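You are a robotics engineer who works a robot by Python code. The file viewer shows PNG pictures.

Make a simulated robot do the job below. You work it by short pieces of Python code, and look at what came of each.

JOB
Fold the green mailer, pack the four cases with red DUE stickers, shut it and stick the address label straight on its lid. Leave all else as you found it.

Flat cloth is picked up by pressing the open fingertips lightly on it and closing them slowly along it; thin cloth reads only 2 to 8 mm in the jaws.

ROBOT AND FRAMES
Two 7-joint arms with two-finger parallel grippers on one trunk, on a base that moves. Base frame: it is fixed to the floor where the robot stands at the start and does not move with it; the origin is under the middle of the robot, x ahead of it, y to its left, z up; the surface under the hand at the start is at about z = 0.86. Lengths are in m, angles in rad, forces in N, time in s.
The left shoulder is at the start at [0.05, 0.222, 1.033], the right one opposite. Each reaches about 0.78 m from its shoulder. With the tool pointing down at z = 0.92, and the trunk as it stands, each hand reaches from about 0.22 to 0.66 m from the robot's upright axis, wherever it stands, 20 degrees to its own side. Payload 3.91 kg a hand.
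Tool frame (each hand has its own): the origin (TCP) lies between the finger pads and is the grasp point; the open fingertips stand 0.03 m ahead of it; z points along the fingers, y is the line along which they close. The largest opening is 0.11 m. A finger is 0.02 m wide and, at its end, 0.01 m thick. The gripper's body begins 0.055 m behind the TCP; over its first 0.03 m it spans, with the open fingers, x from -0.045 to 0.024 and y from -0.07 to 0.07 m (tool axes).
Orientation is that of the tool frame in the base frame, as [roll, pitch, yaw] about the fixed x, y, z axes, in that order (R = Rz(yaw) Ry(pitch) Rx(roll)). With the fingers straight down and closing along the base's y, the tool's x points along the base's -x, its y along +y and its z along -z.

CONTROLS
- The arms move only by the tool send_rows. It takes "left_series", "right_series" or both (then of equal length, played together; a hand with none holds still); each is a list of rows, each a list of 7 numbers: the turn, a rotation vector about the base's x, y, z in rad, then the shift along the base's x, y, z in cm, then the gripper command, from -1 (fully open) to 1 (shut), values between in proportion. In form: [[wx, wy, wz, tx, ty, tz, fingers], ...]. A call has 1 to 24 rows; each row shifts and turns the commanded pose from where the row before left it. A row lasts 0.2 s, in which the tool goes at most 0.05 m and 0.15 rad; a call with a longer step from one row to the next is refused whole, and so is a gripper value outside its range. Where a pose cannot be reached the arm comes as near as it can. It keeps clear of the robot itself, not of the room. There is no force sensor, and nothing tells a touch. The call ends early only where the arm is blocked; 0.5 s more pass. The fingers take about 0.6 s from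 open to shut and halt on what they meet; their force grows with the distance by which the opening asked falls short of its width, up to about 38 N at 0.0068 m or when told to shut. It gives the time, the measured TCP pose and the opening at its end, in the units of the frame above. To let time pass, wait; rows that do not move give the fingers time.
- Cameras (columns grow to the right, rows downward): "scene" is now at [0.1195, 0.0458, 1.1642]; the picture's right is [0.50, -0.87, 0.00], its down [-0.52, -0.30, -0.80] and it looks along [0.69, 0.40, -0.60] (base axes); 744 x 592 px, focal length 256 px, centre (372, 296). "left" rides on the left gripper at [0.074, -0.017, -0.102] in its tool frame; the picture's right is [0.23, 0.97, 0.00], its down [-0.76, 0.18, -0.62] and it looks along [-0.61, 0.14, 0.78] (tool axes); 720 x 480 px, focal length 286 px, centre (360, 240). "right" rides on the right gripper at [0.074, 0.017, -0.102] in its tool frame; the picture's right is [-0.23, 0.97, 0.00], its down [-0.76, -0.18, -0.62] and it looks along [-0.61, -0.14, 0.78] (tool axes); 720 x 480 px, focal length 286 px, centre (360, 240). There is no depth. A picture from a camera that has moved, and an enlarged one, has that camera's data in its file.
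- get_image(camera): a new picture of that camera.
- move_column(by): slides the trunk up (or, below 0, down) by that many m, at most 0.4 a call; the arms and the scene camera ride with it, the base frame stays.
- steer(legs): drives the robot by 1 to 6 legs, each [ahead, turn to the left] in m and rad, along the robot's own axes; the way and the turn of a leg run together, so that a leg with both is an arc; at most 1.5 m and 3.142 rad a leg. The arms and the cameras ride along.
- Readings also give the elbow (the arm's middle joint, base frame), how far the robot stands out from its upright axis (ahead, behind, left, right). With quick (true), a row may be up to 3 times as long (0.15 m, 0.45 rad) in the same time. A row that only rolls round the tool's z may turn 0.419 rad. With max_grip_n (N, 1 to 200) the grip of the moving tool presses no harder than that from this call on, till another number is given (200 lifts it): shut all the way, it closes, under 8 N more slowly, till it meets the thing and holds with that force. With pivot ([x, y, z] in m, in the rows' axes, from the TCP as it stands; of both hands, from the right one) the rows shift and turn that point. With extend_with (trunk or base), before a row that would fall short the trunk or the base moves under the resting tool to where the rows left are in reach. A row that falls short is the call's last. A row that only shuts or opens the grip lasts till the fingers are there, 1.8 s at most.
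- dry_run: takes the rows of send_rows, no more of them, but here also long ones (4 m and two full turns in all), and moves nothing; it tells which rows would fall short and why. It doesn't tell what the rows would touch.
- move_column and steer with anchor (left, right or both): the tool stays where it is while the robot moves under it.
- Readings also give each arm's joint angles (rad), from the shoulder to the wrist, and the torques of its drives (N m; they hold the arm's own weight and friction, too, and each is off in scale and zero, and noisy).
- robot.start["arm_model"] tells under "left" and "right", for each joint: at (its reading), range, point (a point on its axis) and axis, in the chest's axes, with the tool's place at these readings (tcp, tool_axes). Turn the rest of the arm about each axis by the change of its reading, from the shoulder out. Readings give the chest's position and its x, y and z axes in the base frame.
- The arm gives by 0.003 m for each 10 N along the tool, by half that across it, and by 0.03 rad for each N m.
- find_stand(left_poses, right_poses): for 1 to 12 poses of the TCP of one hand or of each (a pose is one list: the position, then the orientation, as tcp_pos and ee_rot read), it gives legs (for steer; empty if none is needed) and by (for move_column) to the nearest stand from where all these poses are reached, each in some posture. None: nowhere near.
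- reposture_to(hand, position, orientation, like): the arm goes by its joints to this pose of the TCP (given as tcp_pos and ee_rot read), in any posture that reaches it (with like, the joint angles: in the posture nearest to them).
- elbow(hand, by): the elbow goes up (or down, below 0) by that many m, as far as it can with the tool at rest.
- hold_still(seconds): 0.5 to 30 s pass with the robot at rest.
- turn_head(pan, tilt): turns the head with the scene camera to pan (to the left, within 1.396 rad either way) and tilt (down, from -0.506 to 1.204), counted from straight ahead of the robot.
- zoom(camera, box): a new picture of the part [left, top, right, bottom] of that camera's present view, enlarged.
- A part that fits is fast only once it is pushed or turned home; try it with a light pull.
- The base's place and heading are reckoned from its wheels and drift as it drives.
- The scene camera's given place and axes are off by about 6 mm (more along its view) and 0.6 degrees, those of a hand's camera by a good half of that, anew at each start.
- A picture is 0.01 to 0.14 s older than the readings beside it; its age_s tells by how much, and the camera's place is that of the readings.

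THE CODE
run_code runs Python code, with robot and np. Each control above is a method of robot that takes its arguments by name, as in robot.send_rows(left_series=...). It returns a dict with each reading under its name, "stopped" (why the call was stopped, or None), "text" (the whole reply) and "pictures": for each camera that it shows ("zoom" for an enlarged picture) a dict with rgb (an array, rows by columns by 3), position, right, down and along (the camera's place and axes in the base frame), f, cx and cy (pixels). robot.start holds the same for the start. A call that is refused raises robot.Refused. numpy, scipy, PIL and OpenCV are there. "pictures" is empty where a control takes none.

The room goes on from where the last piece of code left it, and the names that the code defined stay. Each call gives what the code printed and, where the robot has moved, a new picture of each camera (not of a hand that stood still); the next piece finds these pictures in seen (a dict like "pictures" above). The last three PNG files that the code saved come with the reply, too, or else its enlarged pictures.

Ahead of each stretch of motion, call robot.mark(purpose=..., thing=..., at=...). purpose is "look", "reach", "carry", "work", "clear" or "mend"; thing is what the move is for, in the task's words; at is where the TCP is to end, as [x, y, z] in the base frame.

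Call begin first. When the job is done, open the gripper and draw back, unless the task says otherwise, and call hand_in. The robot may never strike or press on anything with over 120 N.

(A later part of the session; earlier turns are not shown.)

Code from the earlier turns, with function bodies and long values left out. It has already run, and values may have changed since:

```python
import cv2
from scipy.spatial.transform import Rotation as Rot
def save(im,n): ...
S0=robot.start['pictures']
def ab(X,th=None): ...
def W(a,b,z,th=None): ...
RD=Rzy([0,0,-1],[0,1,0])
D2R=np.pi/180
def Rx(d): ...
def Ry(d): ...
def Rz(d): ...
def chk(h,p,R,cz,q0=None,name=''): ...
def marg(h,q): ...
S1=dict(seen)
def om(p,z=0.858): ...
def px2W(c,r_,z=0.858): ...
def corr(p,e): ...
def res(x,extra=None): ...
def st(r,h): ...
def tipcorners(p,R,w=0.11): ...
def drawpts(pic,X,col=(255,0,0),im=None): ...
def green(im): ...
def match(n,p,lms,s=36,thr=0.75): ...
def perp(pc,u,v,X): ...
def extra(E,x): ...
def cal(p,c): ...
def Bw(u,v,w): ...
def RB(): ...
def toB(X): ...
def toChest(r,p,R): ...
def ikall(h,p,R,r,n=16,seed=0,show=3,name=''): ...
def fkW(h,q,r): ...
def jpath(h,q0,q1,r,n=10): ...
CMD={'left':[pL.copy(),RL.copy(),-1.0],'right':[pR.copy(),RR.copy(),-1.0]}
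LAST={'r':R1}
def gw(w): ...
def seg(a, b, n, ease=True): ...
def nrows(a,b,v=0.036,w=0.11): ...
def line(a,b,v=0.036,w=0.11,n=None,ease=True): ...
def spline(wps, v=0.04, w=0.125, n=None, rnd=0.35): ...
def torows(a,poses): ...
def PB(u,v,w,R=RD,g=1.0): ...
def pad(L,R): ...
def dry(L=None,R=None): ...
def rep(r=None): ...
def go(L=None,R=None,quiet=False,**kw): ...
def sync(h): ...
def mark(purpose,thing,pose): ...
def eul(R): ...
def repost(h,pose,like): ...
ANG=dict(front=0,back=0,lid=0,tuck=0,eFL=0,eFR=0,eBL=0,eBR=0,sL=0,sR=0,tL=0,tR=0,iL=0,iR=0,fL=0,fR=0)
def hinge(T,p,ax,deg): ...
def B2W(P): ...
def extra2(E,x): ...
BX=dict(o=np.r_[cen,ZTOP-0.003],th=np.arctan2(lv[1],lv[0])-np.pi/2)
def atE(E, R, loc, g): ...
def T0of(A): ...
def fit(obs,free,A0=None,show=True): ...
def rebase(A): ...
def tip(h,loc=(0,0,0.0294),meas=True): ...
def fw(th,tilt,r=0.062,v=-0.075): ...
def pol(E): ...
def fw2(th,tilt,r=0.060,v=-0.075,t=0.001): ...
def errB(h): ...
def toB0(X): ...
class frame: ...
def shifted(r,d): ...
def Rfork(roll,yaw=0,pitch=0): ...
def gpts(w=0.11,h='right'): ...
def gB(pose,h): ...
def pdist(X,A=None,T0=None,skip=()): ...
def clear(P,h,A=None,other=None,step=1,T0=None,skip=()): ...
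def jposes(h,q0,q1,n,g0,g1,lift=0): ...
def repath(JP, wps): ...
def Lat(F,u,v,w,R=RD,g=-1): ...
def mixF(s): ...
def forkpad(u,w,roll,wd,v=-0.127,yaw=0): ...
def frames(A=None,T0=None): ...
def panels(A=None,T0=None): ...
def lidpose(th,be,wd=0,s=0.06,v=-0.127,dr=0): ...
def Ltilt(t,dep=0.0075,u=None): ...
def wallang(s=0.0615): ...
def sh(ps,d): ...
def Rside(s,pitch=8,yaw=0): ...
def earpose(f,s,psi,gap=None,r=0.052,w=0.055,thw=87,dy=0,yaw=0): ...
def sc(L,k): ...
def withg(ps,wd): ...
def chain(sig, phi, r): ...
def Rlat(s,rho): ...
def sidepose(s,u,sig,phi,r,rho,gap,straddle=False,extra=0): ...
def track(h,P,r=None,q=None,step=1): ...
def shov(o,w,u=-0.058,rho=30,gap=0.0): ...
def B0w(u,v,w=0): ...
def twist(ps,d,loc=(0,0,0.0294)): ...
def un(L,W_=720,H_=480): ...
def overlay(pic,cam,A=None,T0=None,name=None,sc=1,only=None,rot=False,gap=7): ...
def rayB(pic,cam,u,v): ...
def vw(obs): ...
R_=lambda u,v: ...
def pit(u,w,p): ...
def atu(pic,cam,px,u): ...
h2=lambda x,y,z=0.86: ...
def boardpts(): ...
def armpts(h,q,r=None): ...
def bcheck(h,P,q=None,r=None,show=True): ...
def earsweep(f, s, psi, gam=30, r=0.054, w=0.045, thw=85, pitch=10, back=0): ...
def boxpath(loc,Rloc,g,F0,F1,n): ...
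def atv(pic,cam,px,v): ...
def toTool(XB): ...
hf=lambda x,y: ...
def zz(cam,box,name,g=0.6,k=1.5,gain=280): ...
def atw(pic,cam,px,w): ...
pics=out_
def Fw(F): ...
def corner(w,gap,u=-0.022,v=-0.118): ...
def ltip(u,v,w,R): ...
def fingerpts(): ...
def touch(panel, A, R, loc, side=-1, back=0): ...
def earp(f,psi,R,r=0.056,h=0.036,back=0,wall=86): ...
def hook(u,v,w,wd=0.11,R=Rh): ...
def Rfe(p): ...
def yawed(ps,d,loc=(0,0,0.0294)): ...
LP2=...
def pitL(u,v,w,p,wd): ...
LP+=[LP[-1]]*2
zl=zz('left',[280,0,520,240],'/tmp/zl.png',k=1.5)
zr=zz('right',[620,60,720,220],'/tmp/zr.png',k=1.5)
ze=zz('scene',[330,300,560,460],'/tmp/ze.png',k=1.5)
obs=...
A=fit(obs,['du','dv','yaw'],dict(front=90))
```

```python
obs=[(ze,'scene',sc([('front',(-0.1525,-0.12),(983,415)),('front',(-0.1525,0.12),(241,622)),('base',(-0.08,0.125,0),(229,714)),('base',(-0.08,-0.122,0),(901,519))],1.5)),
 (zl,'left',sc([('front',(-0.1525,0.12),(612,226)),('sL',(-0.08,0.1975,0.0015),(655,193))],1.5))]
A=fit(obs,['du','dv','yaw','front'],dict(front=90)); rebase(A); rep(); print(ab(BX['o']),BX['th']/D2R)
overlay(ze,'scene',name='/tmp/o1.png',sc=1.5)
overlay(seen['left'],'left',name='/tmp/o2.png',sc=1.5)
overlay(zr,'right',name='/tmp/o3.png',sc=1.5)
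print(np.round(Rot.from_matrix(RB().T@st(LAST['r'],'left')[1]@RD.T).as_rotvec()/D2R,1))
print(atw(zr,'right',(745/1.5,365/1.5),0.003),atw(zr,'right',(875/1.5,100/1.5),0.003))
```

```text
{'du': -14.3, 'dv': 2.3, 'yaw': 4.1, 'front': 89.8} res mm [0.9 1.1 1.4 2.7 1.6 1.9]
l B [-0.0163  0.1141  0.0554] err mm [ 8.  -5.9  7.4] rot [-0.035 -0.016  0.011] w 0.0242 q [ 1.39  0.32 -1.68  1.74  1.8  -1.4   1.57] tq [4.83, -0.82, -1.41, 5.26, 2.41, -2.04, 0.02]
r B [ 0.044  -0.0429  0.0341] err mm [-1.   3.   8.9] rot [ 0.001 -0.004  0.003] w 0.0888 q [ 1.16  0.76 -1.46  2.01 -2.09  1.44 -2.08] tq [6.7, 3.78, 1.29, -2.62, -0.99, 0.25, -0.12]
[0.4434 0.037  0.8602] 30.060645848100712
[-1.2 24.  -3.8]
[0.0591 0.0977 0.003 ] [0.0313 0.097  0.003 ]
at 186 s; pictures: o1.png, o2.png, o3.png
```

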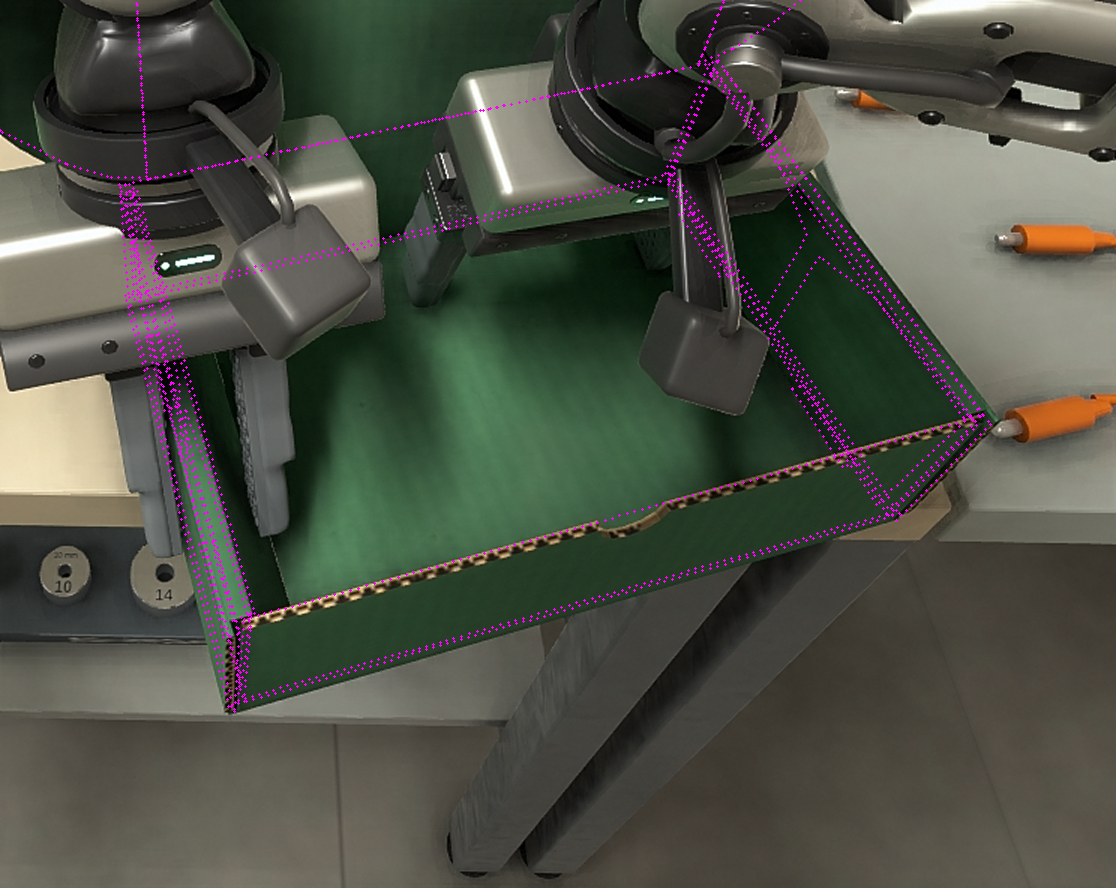

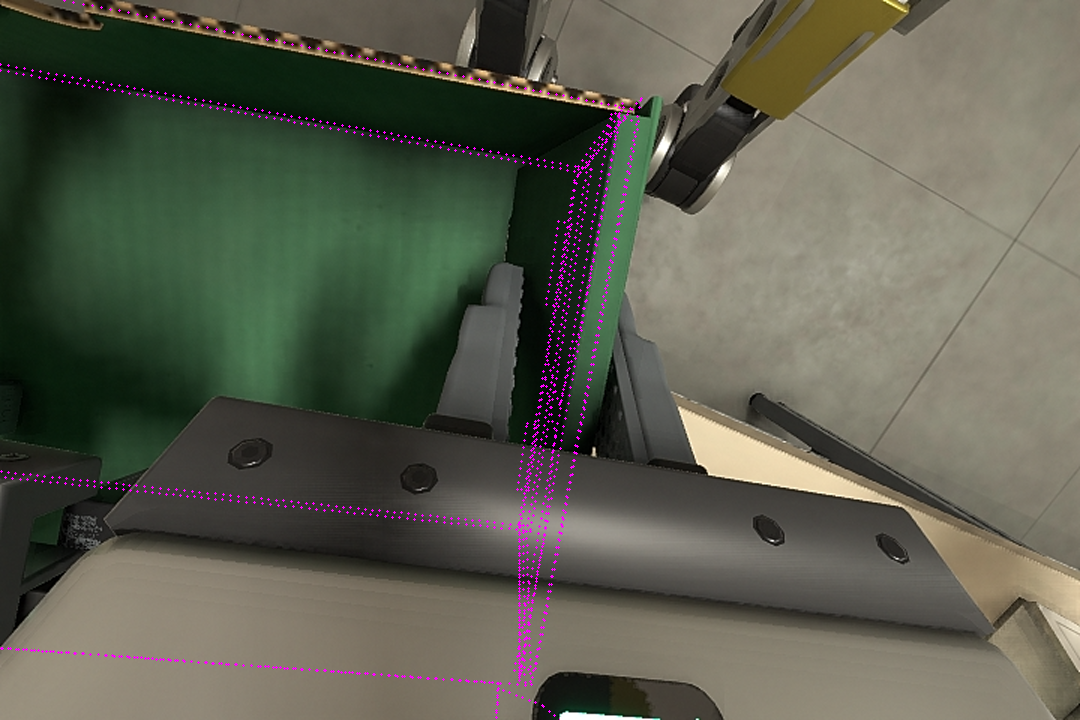

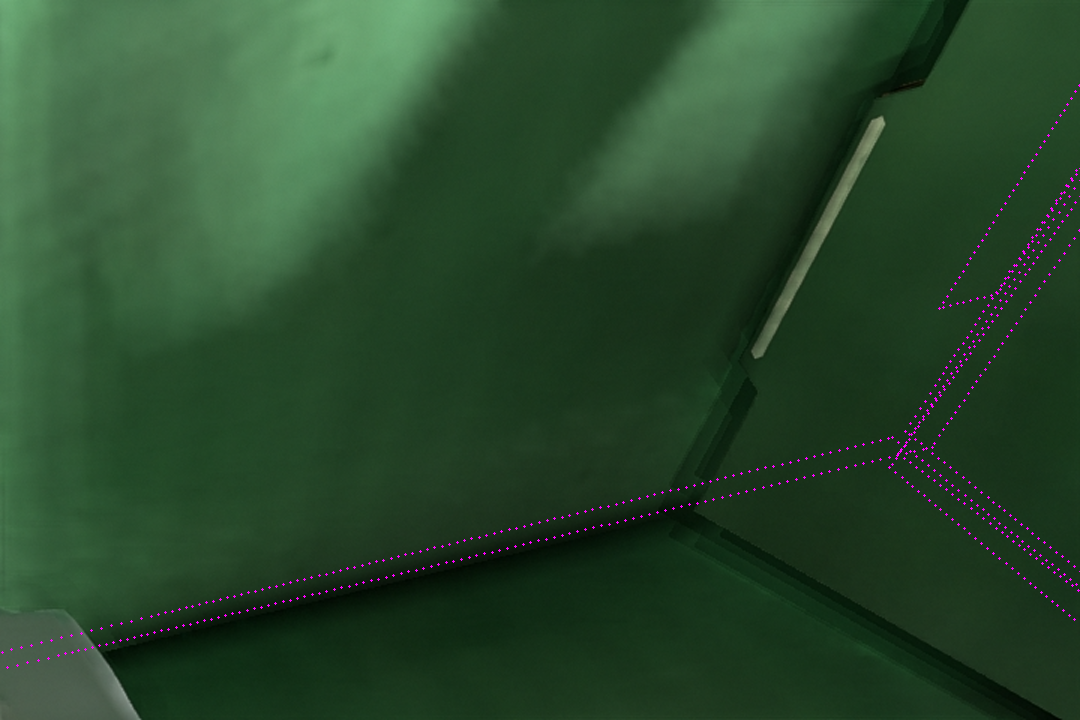

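```python
LP=[PB(-0.018,0.1155,0.054,Rz(-3)@Ry(24)@RD,1.0),PB(-0.0163,0.1150,0.058,Rz(-2)@Ry(24)@RD,1.0),PB(-0.0163,0.1175,0.0605,Rz(-1)@Ry(24)@RD,1.0),PB(-0.0163,0.1200,0.061,Ry(24)@RD,1.0)]
LP+=[LP[-1]]*2
mark('mend','left inner wall of the mailer',LP[-1])
go(LP,None,max_grip_n=200)
zl=zz('left',[280,0,520,240],'/tmp/zl.png',k=1.5)
zr=zz('right',[620,60,720,220],'/tmp/zr.png',k=1.5)
```

```text
l B [-0.0154  0.1189  0.0584] err mm [ 0.9 -1.1 -2.6] rot [ 0.003  0.008 -0.01 ] w 0.0088 q [ 1.4   0.33 -1.69  1.74  1.82 -1.4   1.62] tq [10.94, -1.09, 12.33, 2.37, 1.78, -0.15, 0.05]
r B [ 0.0457 -0.044   0.0341] err mm [0.7 1.9 8.9] rot [ 0.003 -0.005  0.   ] w 0.0893 q [ 1.16  0.77 -1.46  2.   -2.09  1.42 -2.08] tq [5.38, 1.57, 0.76, -0.62, -0.24, -0.12, -0.17]
at 187 s; pictures: scene, left, zl.png, zr.png
```

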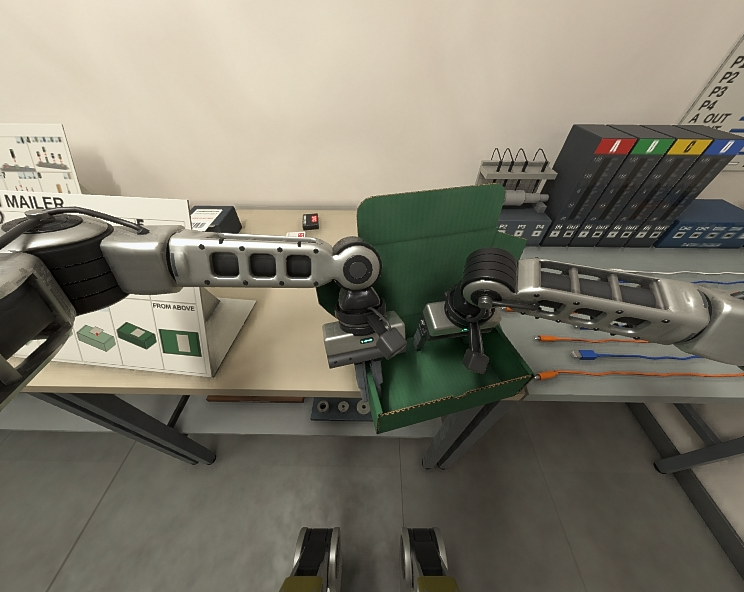

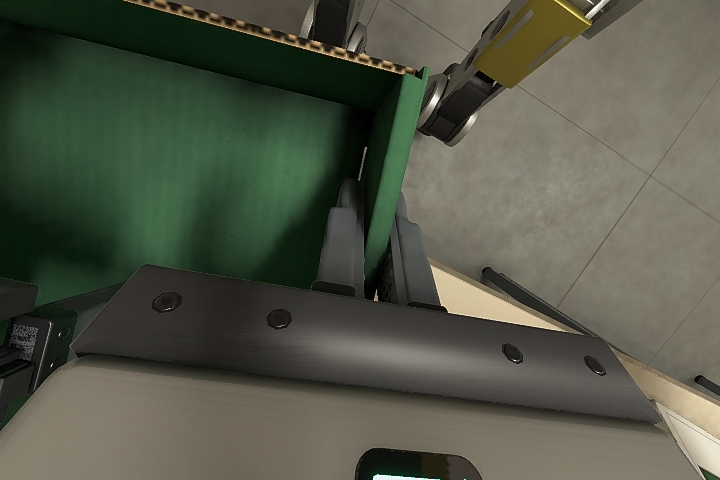

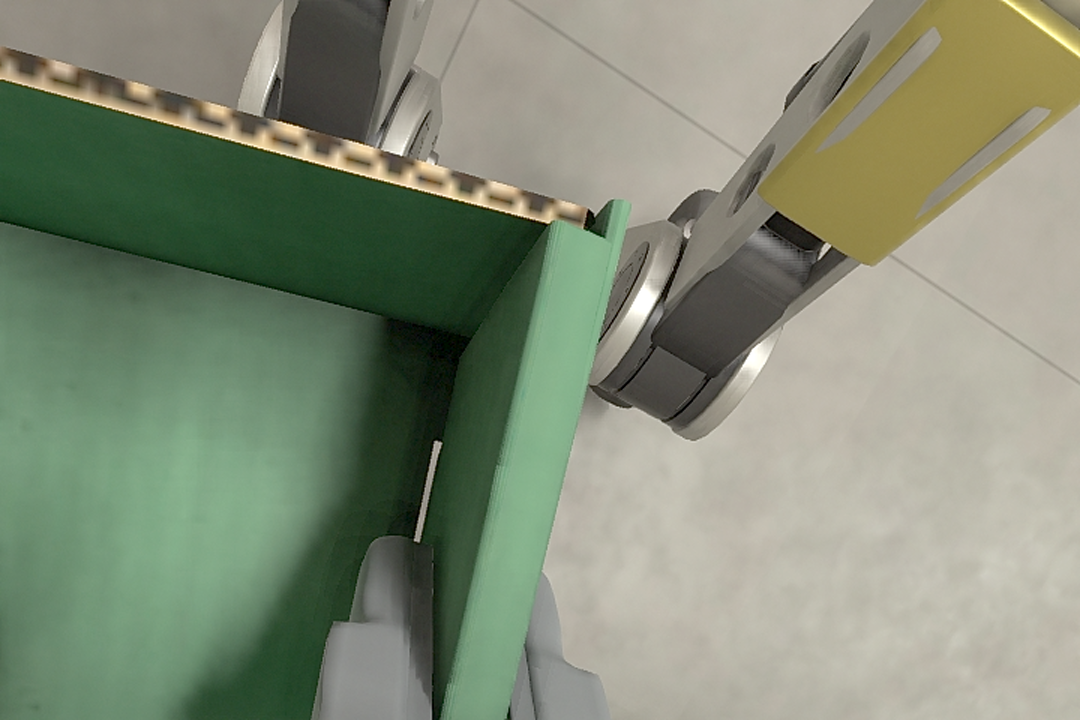

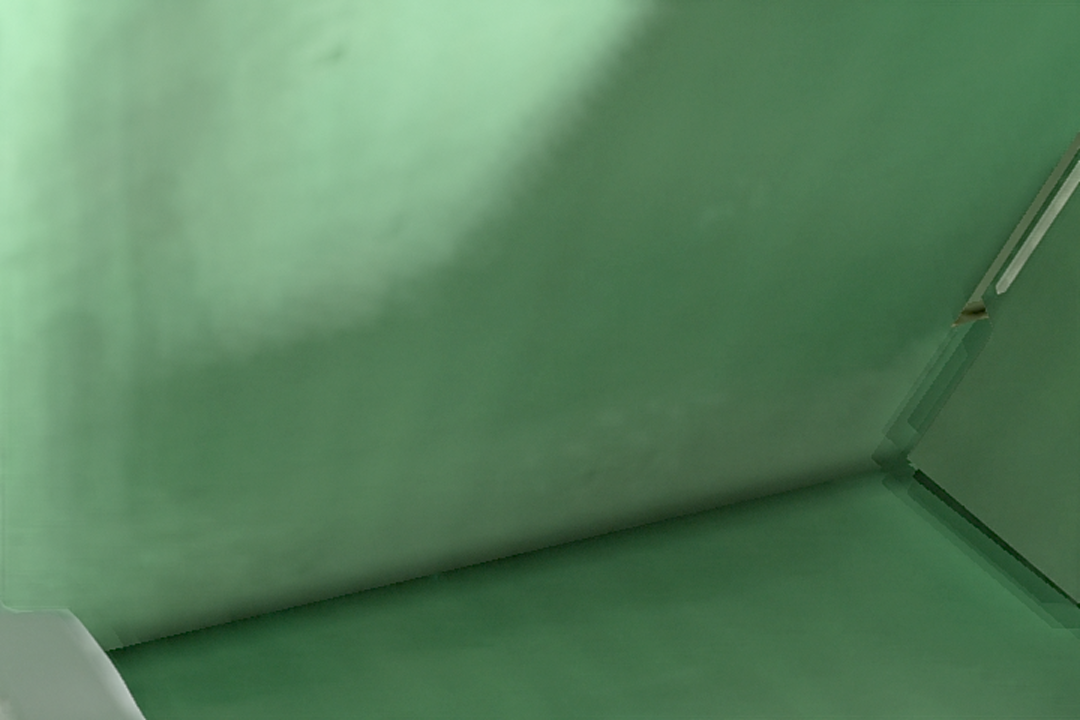

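```python
ze=zz('scene',[300,170,560,440],'/tmp/ze.png',k=1.7)
overlay(ze,'scene',name='/tmp/o1.png',sc=1.7,only=['lid','tuck','fL','fR','back','front'])
pr=robot.get_image(camera='right')['pictures']['right']; overlay(pr,'right',name='/tmp/o2.png',sc=1.7,only=['back','iL','iR'])
print(ANG)
```

```text
{'front': np.float64(89.75603011183762), 'back': np.float64(88.45386946231733), 'lid': 0, 'tuck': 0, 'eFL': 90, 'eFR': 90, 'eBL': 90, 'eBR': 90, 'sL': 90, 'sR': 90, 'tL': 80, 'tR': 88, 'iL': 100, 'iR': 92, 'fL': 0, 'fR': 0}
at 187 s; pictures: ze.png, o1.png, o2.png
```

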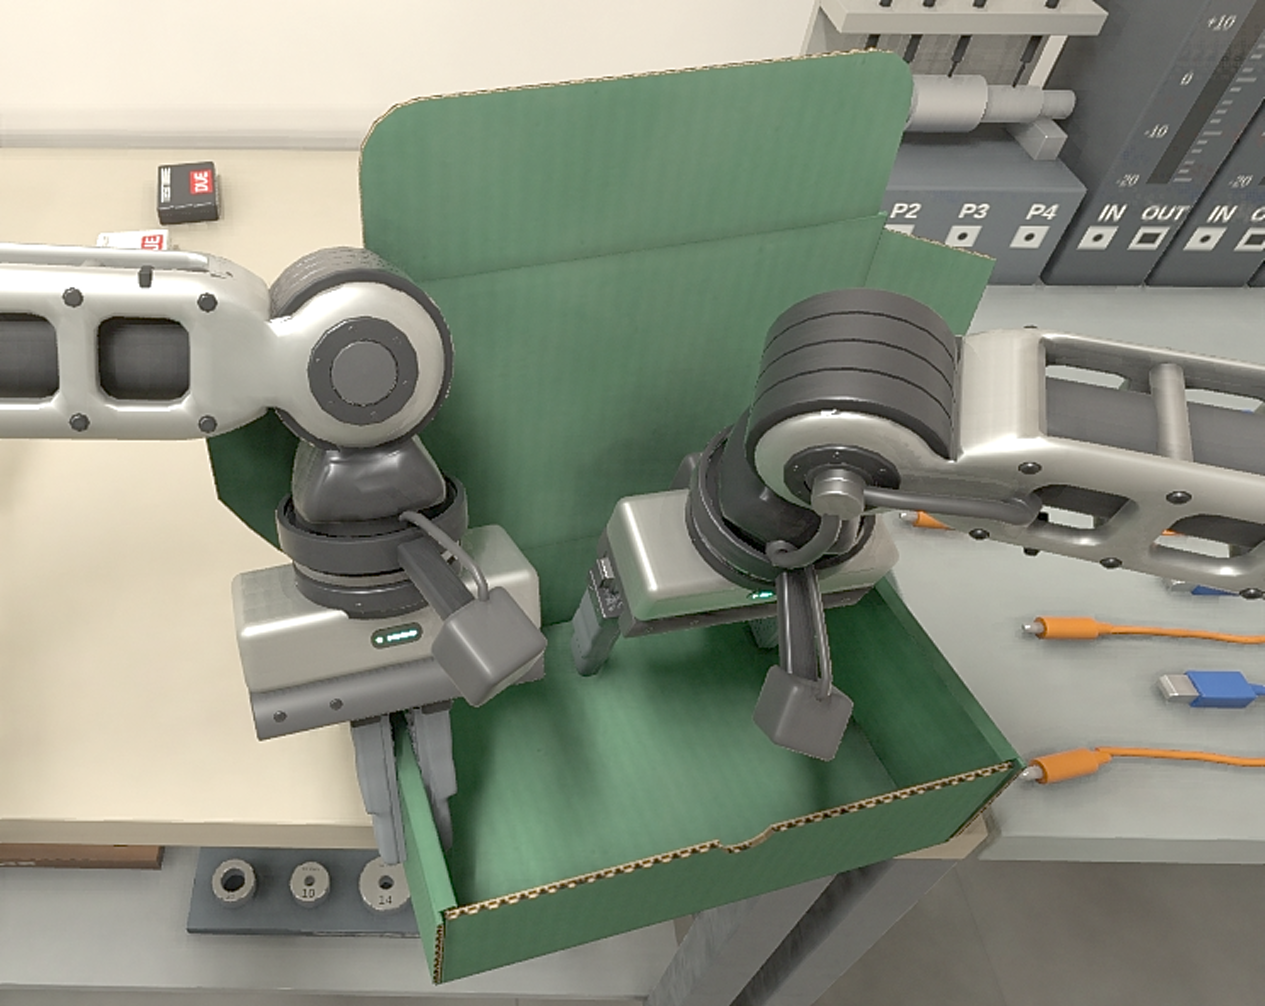

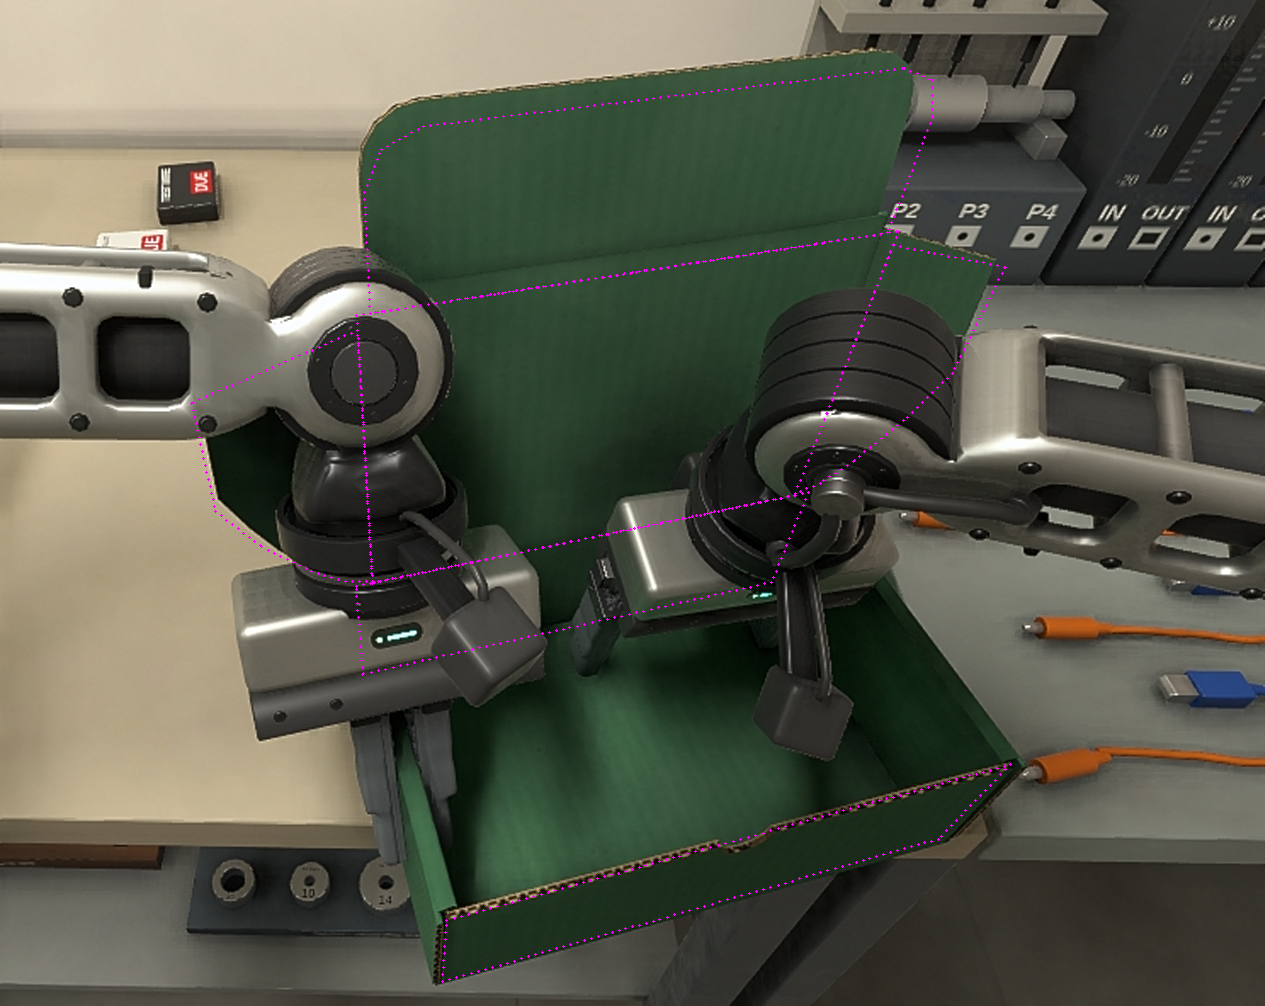

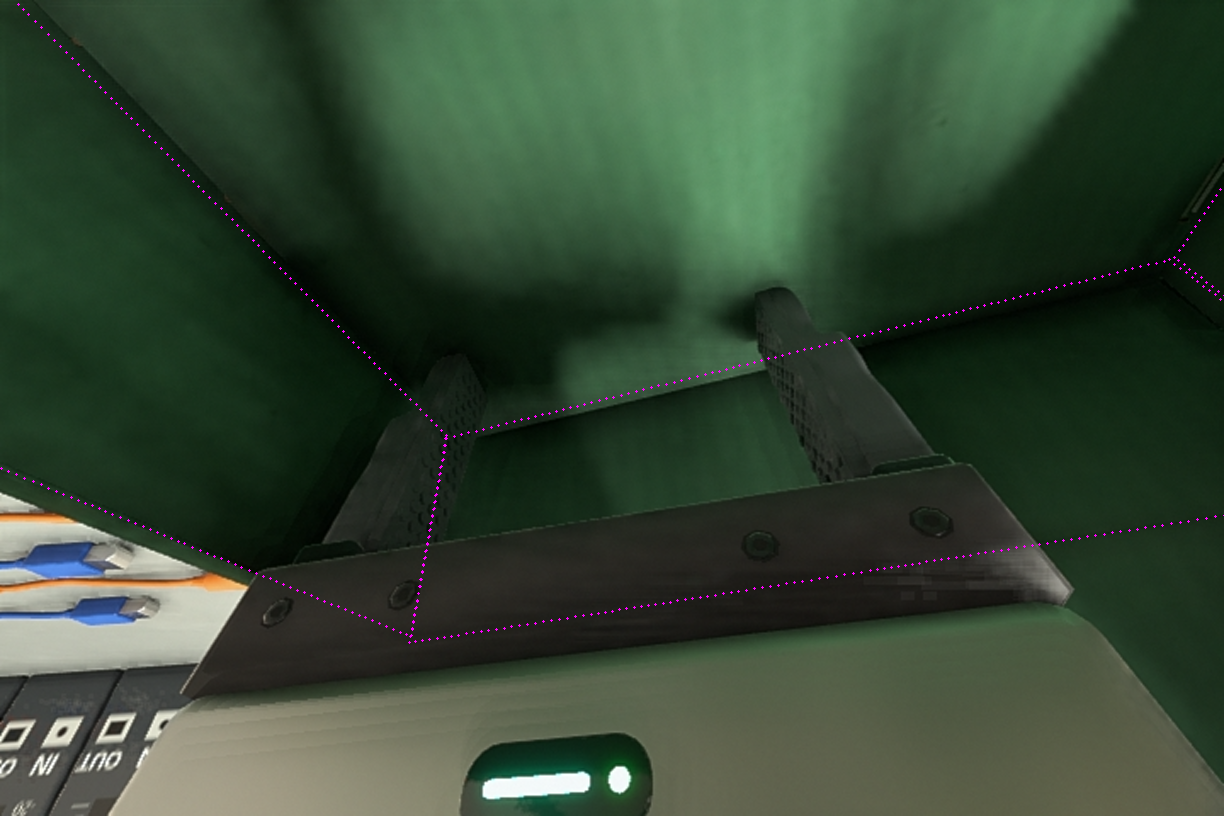

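```python
obs=[(ze,'scene',sc([('front',(-0.1525,-0.12),(1013,762)),('front',(-0.1525,0.12),(444,911)),('base',(-0.08,0.125,0),(436,983)),('base',(-0.08,-0.122,0),(948,841)),('lid',(0.3065,-0.112),(886,214))],1.7)),
 (zl,'left',sc([('base',(-0.058,0.1145),(433,440)),('front',(-0.1525,0.12),(586,229))],1.5)),(zr,'right',sc([('base',(0.058,0.1145),(953,326))],1.5))]
A=fit(obs,['du','dv','yaw','front','lid']); rebase(dict(A,lid=-3)); rep()
pL,RL=st(LAST['r'],'left'); locL=toB(pL); RlocL=RB().T@RL
F0=dict(o=BX['o'].copy(),th=BX['th']); TGT=dict(o=W(0.507,0.035,0.8602),th=15*D2R)
rel=[pL+np.array([0,0,-0.001]),RL,1.0]
Lp=seg(CMD['left'],rel,2)+[rel]*2+boxpath(locL+[0,0,-0.0012],RlocL,1.0,F0,TGT,8)
r0=CMD['right']; up=sh(r0,(-0.015,0,0.095))
BX.update(TGT); rw=PB(-0.03,-0.135,0.14,Rlat(-1,30),gw(0.07)); BX.update(F0)
Rp=spline([r0,up,rw],n=12)
for i,(l,r_) in enumerate(zip(*pad(Lp,Rp))):
    k=max(0,i-3); s=k/8; s=0.4*s+0.6*(3*s*s-2*s**3); BX.update(o=F0['o']+(TGT['o']-F0['o'])*s,th=F0['th']+(TGT['th']-F0['th'])*s)
    X=gB(r_,'right'); print(i,np.round(toB(r_[0]),3),pdist(X,skip=('base',)))
BX.update(F0); bcheck('left',Lp)
r=dry(Lp,Rp)
```

```text
{'du': 2.1, 'dv': -1.8, 'yaw': -0.5, 'front': 89.4, 'lid': -4.3} res mm [0.7 1.2 1.6 1.5 0.5 0.9 1.1 1.5]
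l B [-0.0185  0.1205  0.0584] err mm [ 0.9 -1.1 -2.6] rot [ 0.003  0.008 -0.01 ] w 0.0088 q [ 1.4   0.33 -1.69  1.74  1.82 -1.4   1.62] tq [10.94, -1.09, 12.33, 2.37, 1.78, -0.15, 0.05]
r B [ 0.044  -0.0418  0.0341] err mm [0.7 1.9 8.9] rot [ 0.003 -0.005  0.   ] w 0.0893 q [ 1.16  0.77 -1.46  2.   -2.09  1.42 -2.08] tq [5.38, 1.57, 0.76, -0.62, -0.24, -0.12, -0.17]
0 [ 0.04  -0.044  0.043] (0.007, 'lid', array([ 0.074, -0.024,  0.107]))
1 [ 0.037 -0.044  0.064] (0.01, 'iR', array([ 0.044, -0.104,  0.061]))
2 [ 0.034 -0.044  0.087] (0.013, 'iR', array([ 0.021, -0.103,  0.08 ]))
3 [ 0.029 -0.046  0.11 ] (0.016, 'iR', array([ 0.022, -0.1  ,  0.079]))
4 [ 0.021 -0.053  0.122] (0.017, 'iR', array([ 0.014, -0.104,  0.088]))
5 [ 0.012 -0.064  0.125] (0.013, 'tR', array([ 0.004, -0.111,  0.088]))
6 [ 0.002 -0.076  0.128] (0.012, 'tR', array([-0.005, -0.118,  0.088]))
7 [-0.007 -0.088  0.131] (0.013, 'tR', array([-0.015, -0.126,  0.088]))
8 [-0.015 -0.1    0.133] (0.016, 'tR', array([-0.023, -0.126,  0.092]))
9 [-0.022 -0.113  0.136] (0.021, 'sR', array([-0.03 , -0.135,  0.093]))
10 [-0.027 -0.124  0.138] (0.027, 'sR', array([-0.036, -0.143,  0.095]))
11 [-0.03  -0.135  0.14 ] (0.034, 'sR', array([-0.02 , -0.151,  0.097]))
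hand-board 0.200 arm-board 0.092 marg 0.39 maxerr 0.0000 [ 1.41  0.17 -1.65  1.28  1.83 -1.62  1.1 ]
every row is in reach
at 187 s; pictures: scene
```

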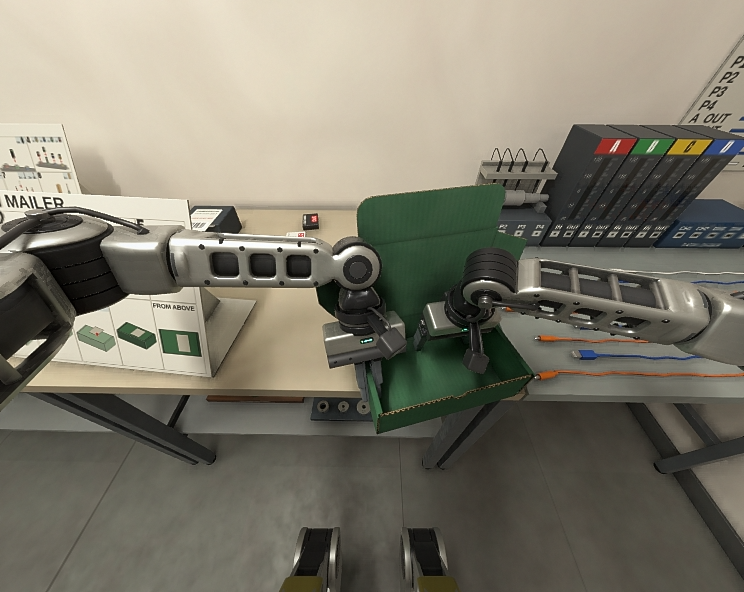

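```python
mark('carry','green mailer',Lp[-1])
go(Lp,Rp,quiet=True)
BX.update(o=TGT['o'].copy(),th=TGT['th']); rep()
zr=zz('right',[380,0,680,200],'/tmp/zr.png',k=2)
```

```text
l B [-0.0167  0.1208  0.0582] err mm [1.8 0.2 1. ] rot [ 0.001 -0.001  0.005] w 0.0088 q [ 1.42  0.17 -1.66  1.28  1.84 -1.61  1.1 ] tq [10.89, -0.52, 9.84, 0.95, 0.76, -0.05, -0.05]
r B [-0.0292 -0.1343  0.1409] err mm [0.8 0.7 0.9] rot [-0.002  0.001 -0.   ] w 0.0701 q [ 1.13  1.27 -1.13  1.95 -1.26  1.32 -2.53] tq [8.82, 3.2, 5.6, 1.13, 0.35, -0.37, -0.06]
at 190 s; pictures: scene, right, left, zr.png
```

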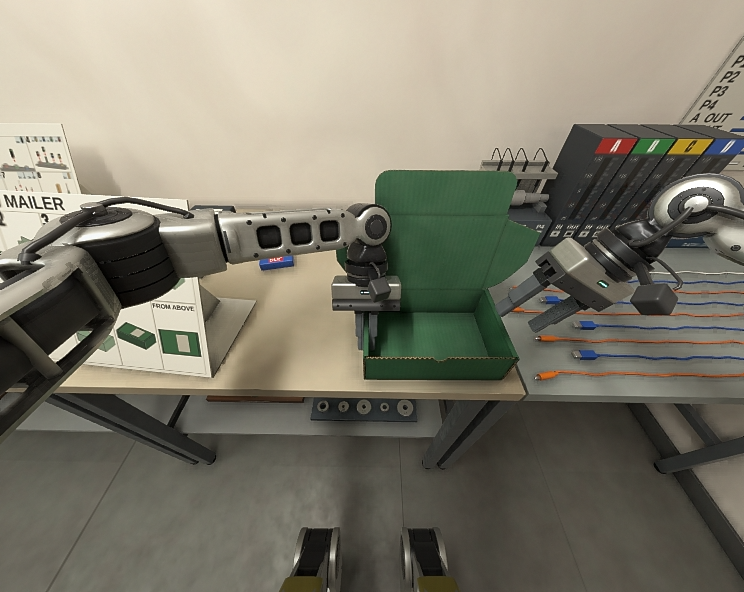

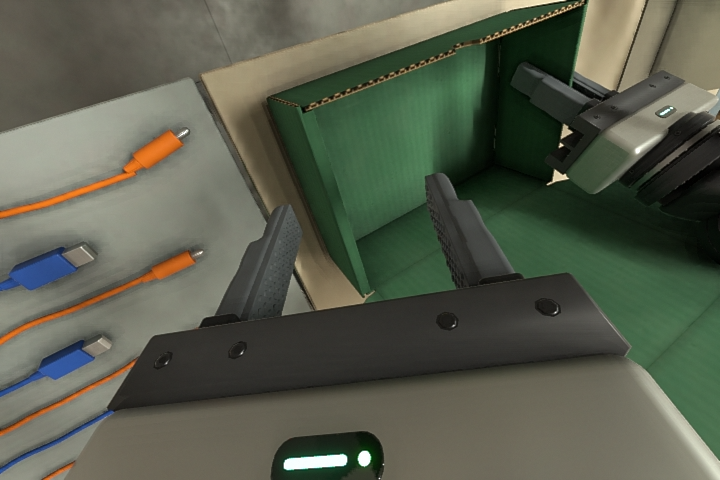

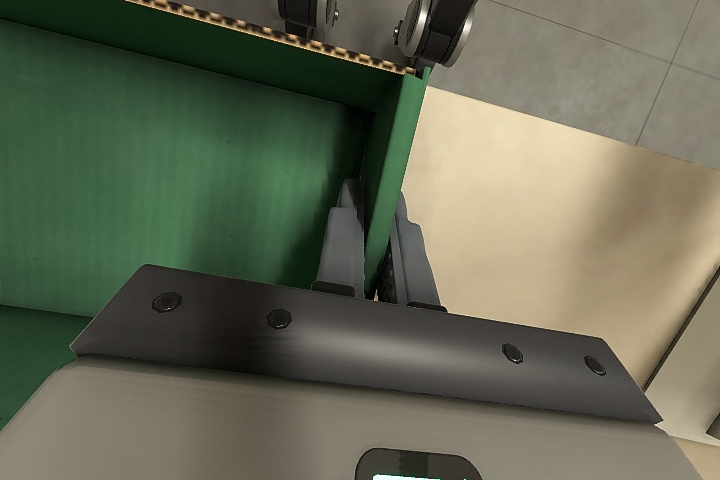

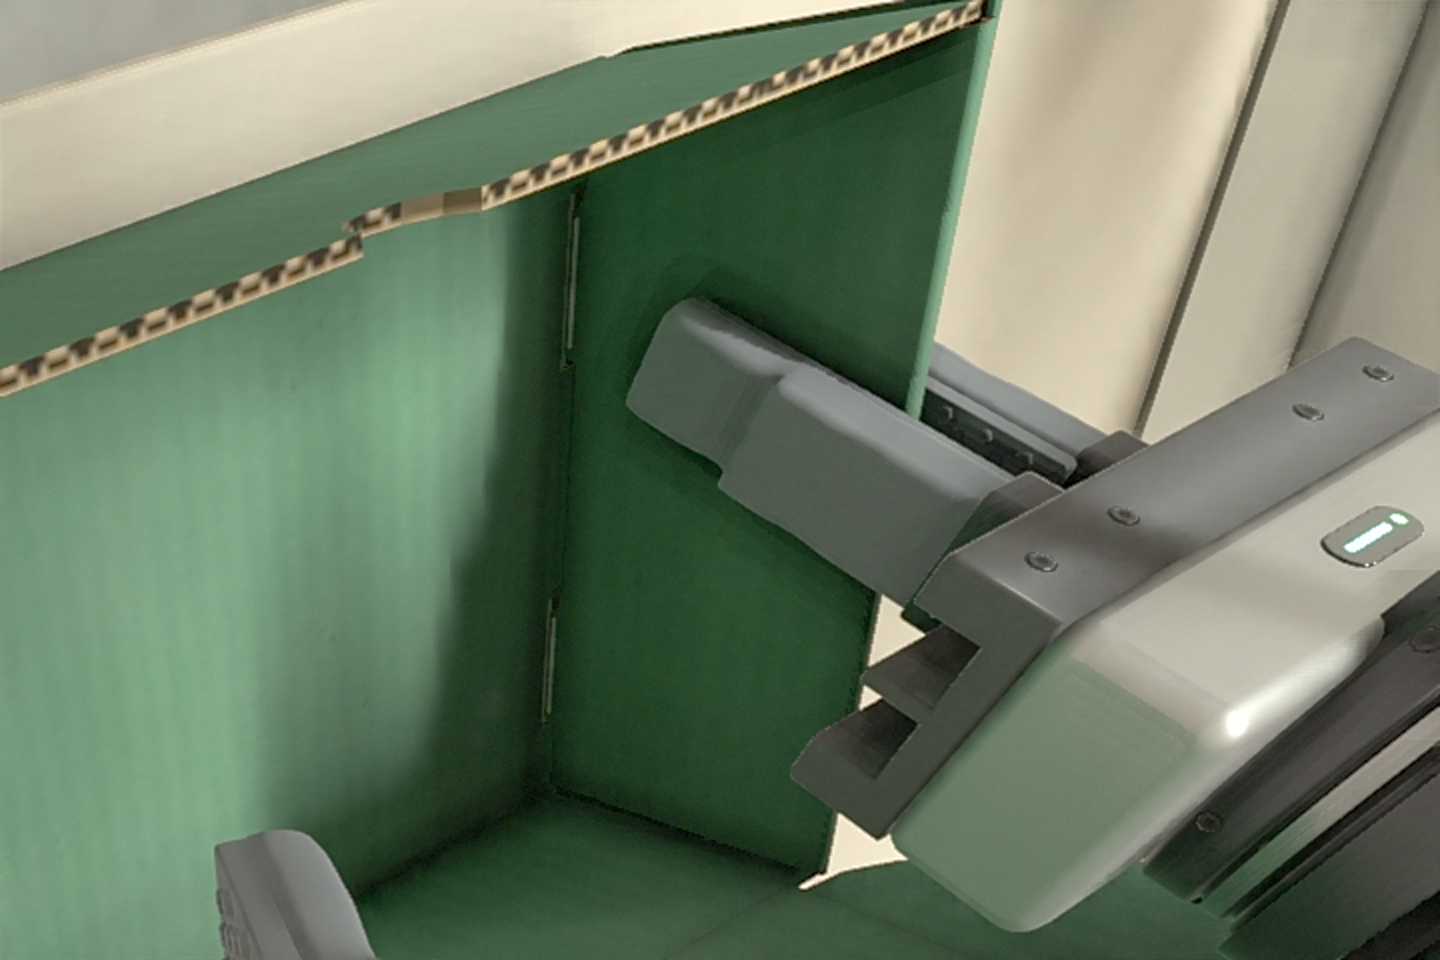

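```python
c=CMD['left']; u_,v_,w_=toB(c[0])
P=[c]+[PB(u_,v_,w,Ry(p)@RD,1.0) for w,p in((0.052,24),(0.046,24),(0.040,24.3),(0.034,25.3),(0.029,26.5),(0.0250,27.3),(0.0250,27.3))]
mark('work','left inner wall of the mailer',P[-1])
go(P,None,max_grip_n=9)
zr=zz('right',[380,0,680,200],'/tmp/zr.png',k=2)
za=zz('right',[465,30,535,175],'/tmp/za.png',k=2,g=0.5,gain=330)
```

```text
l B [-0.015   0.1179  0.0398] err mm [ 3.5 -2.6 14.8] rot [-0.005 -0.048 -0.006] w 0.0093 q [ 1.4   0.15 -1.7   1.22  1.84 -1.58  1.04] tq [2.57, 0.14, -1.83, -2.7, -1.35, 1.24, 0.02]
r B [-0.0315 -0.1349  0.1406] err mm [-1.5  0.1  0.6] rot [-0.003 -0.003  0.001] w 0.0701 q [ 1.14  1.27 -1.13  1.95 -1.26  1.33 -2.52] tq [9.38, 2.8, 5.64, 0.86, 0.36, -0.34, -0.12]
at 192 s; pictures: scene, left, zr.png, za.png
```

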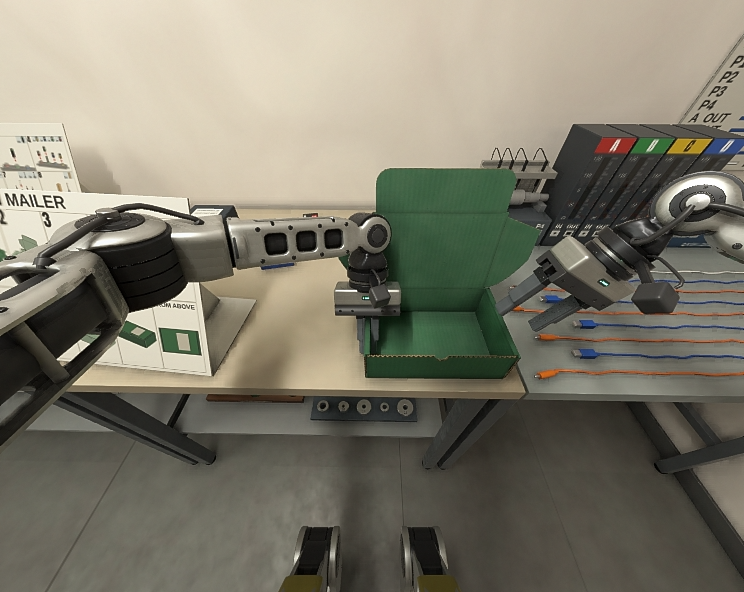

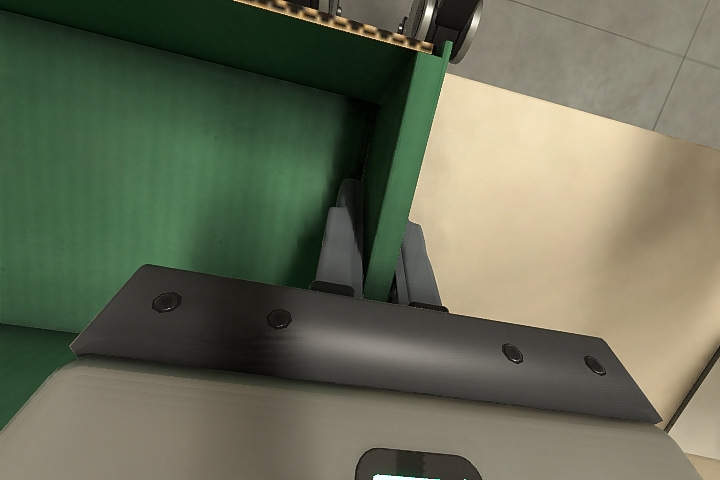

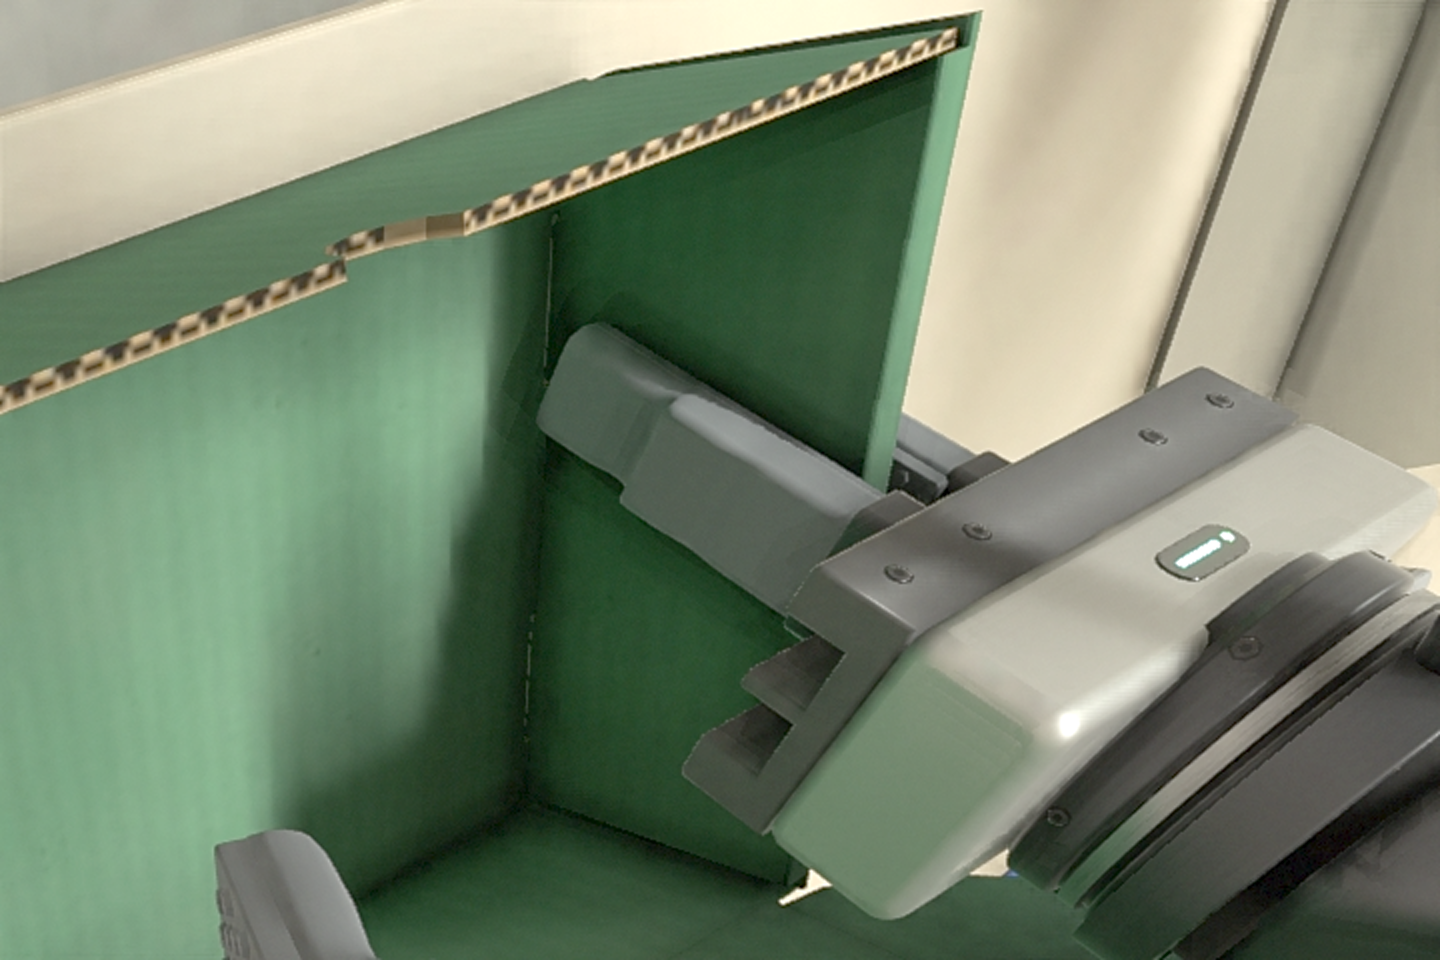

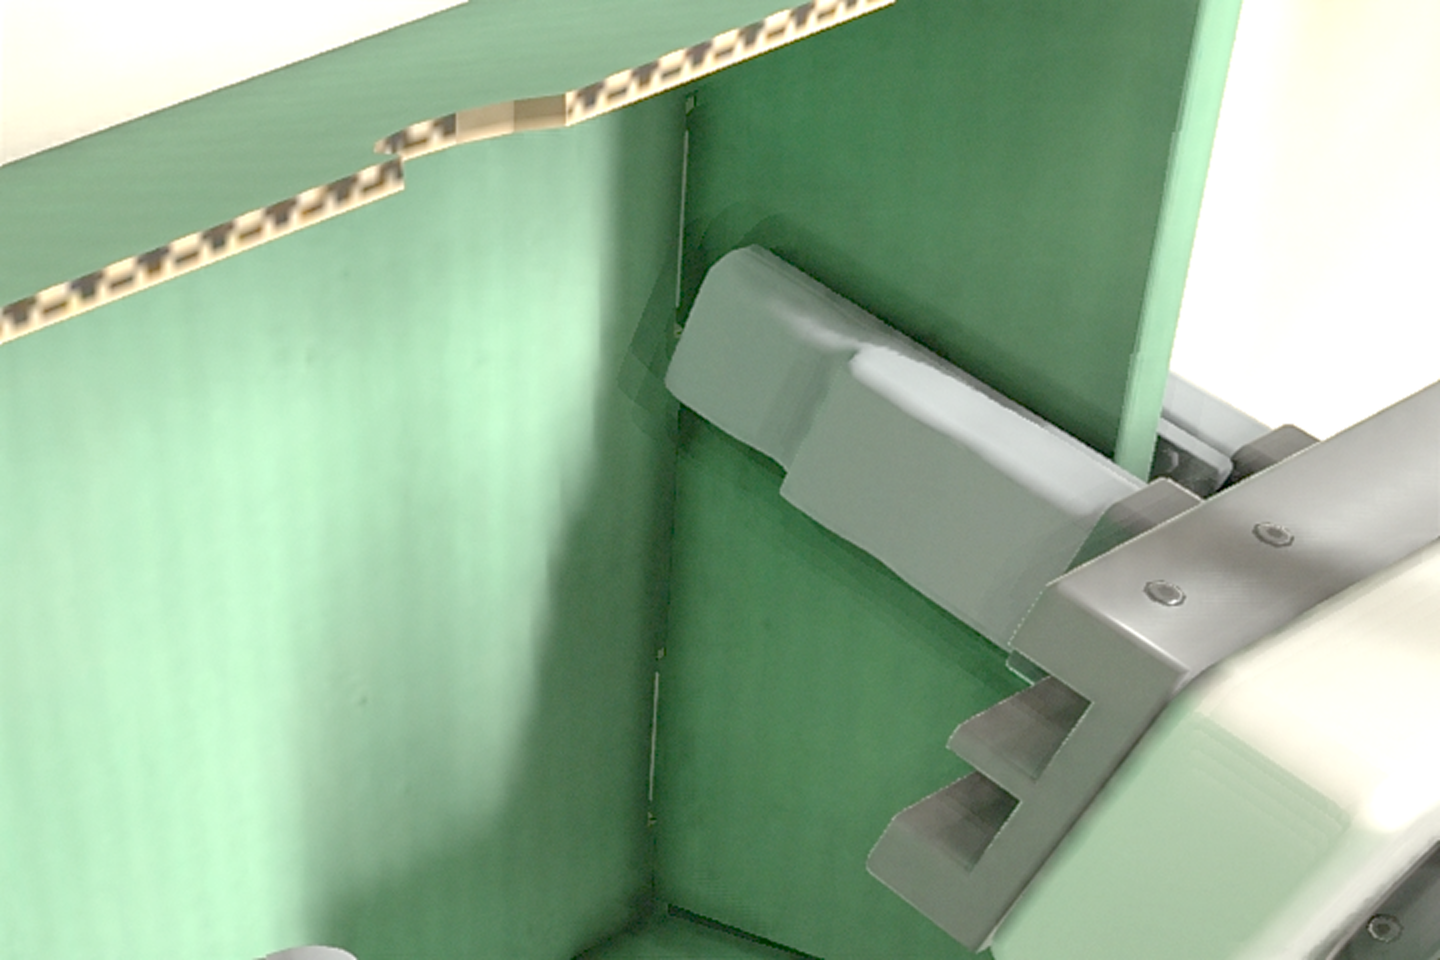

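```python
print([k for k in pics if not k.startswith('v[')])
def big(p,k=2): return cv2.resize(p['rgb'],None,fx=k,fy=k,interpolation=cv2.INTER_CUBIC)
save(big(S0['scene']),'/tmp/a1.png'); save(big(S1['scene']),'/tmp/a2.png'); save(big(S1['left']),'/tmp/a3.png')
```

```text
['seen[scene]', 'seen[right]', 'seen[left]', 'r.p[left]', 'S0[scene]', 'S0[right]', 'S0[left]', 'zs', 'z1', 'z2', 'z3', 'z4', 'z5', 'z6', 'pd', 'zd', 'VIEWS[zs]', 'VIEWS[zd]', 'VIEWS[z1]', 'VIEWS[z2]', 'VIEWS[z3]', 'VIEWS[z4]', 'VIEWS[z5]', 'VIEWS[z6]', 'VIEWS[s1]', 'VIEWS[r1]', 'VIEWS[l1]', 'VIEWS[R0]', 'VIEWS[l2]', 'VIEWS[l3]', 'VIEWS[r2]', 'VIEWS[s2]', 'S1[scene]', 'S1[right]', 'S1[left]', 'fs', 'fr', 'fl', 'S2[scene]', 'S2[right]', 'S2[left]', 'pl', 'pr', 'zr', 's1c', 'r1c', 'ps[scene]', 'ps[left]', 'ps[right]', 'z2_', 'z3_', 'zl', 'z4_', 'pic', 'pc', 'za', 'zb', 'zc', 'pscn', 'ze', 'zf', 'za2', 'zb2', 'zf2', 'zc2', 'zg', 'zh', 'v2', 'v3']
at 192 s; pictures: a1.png, a2.png, a3.png
```

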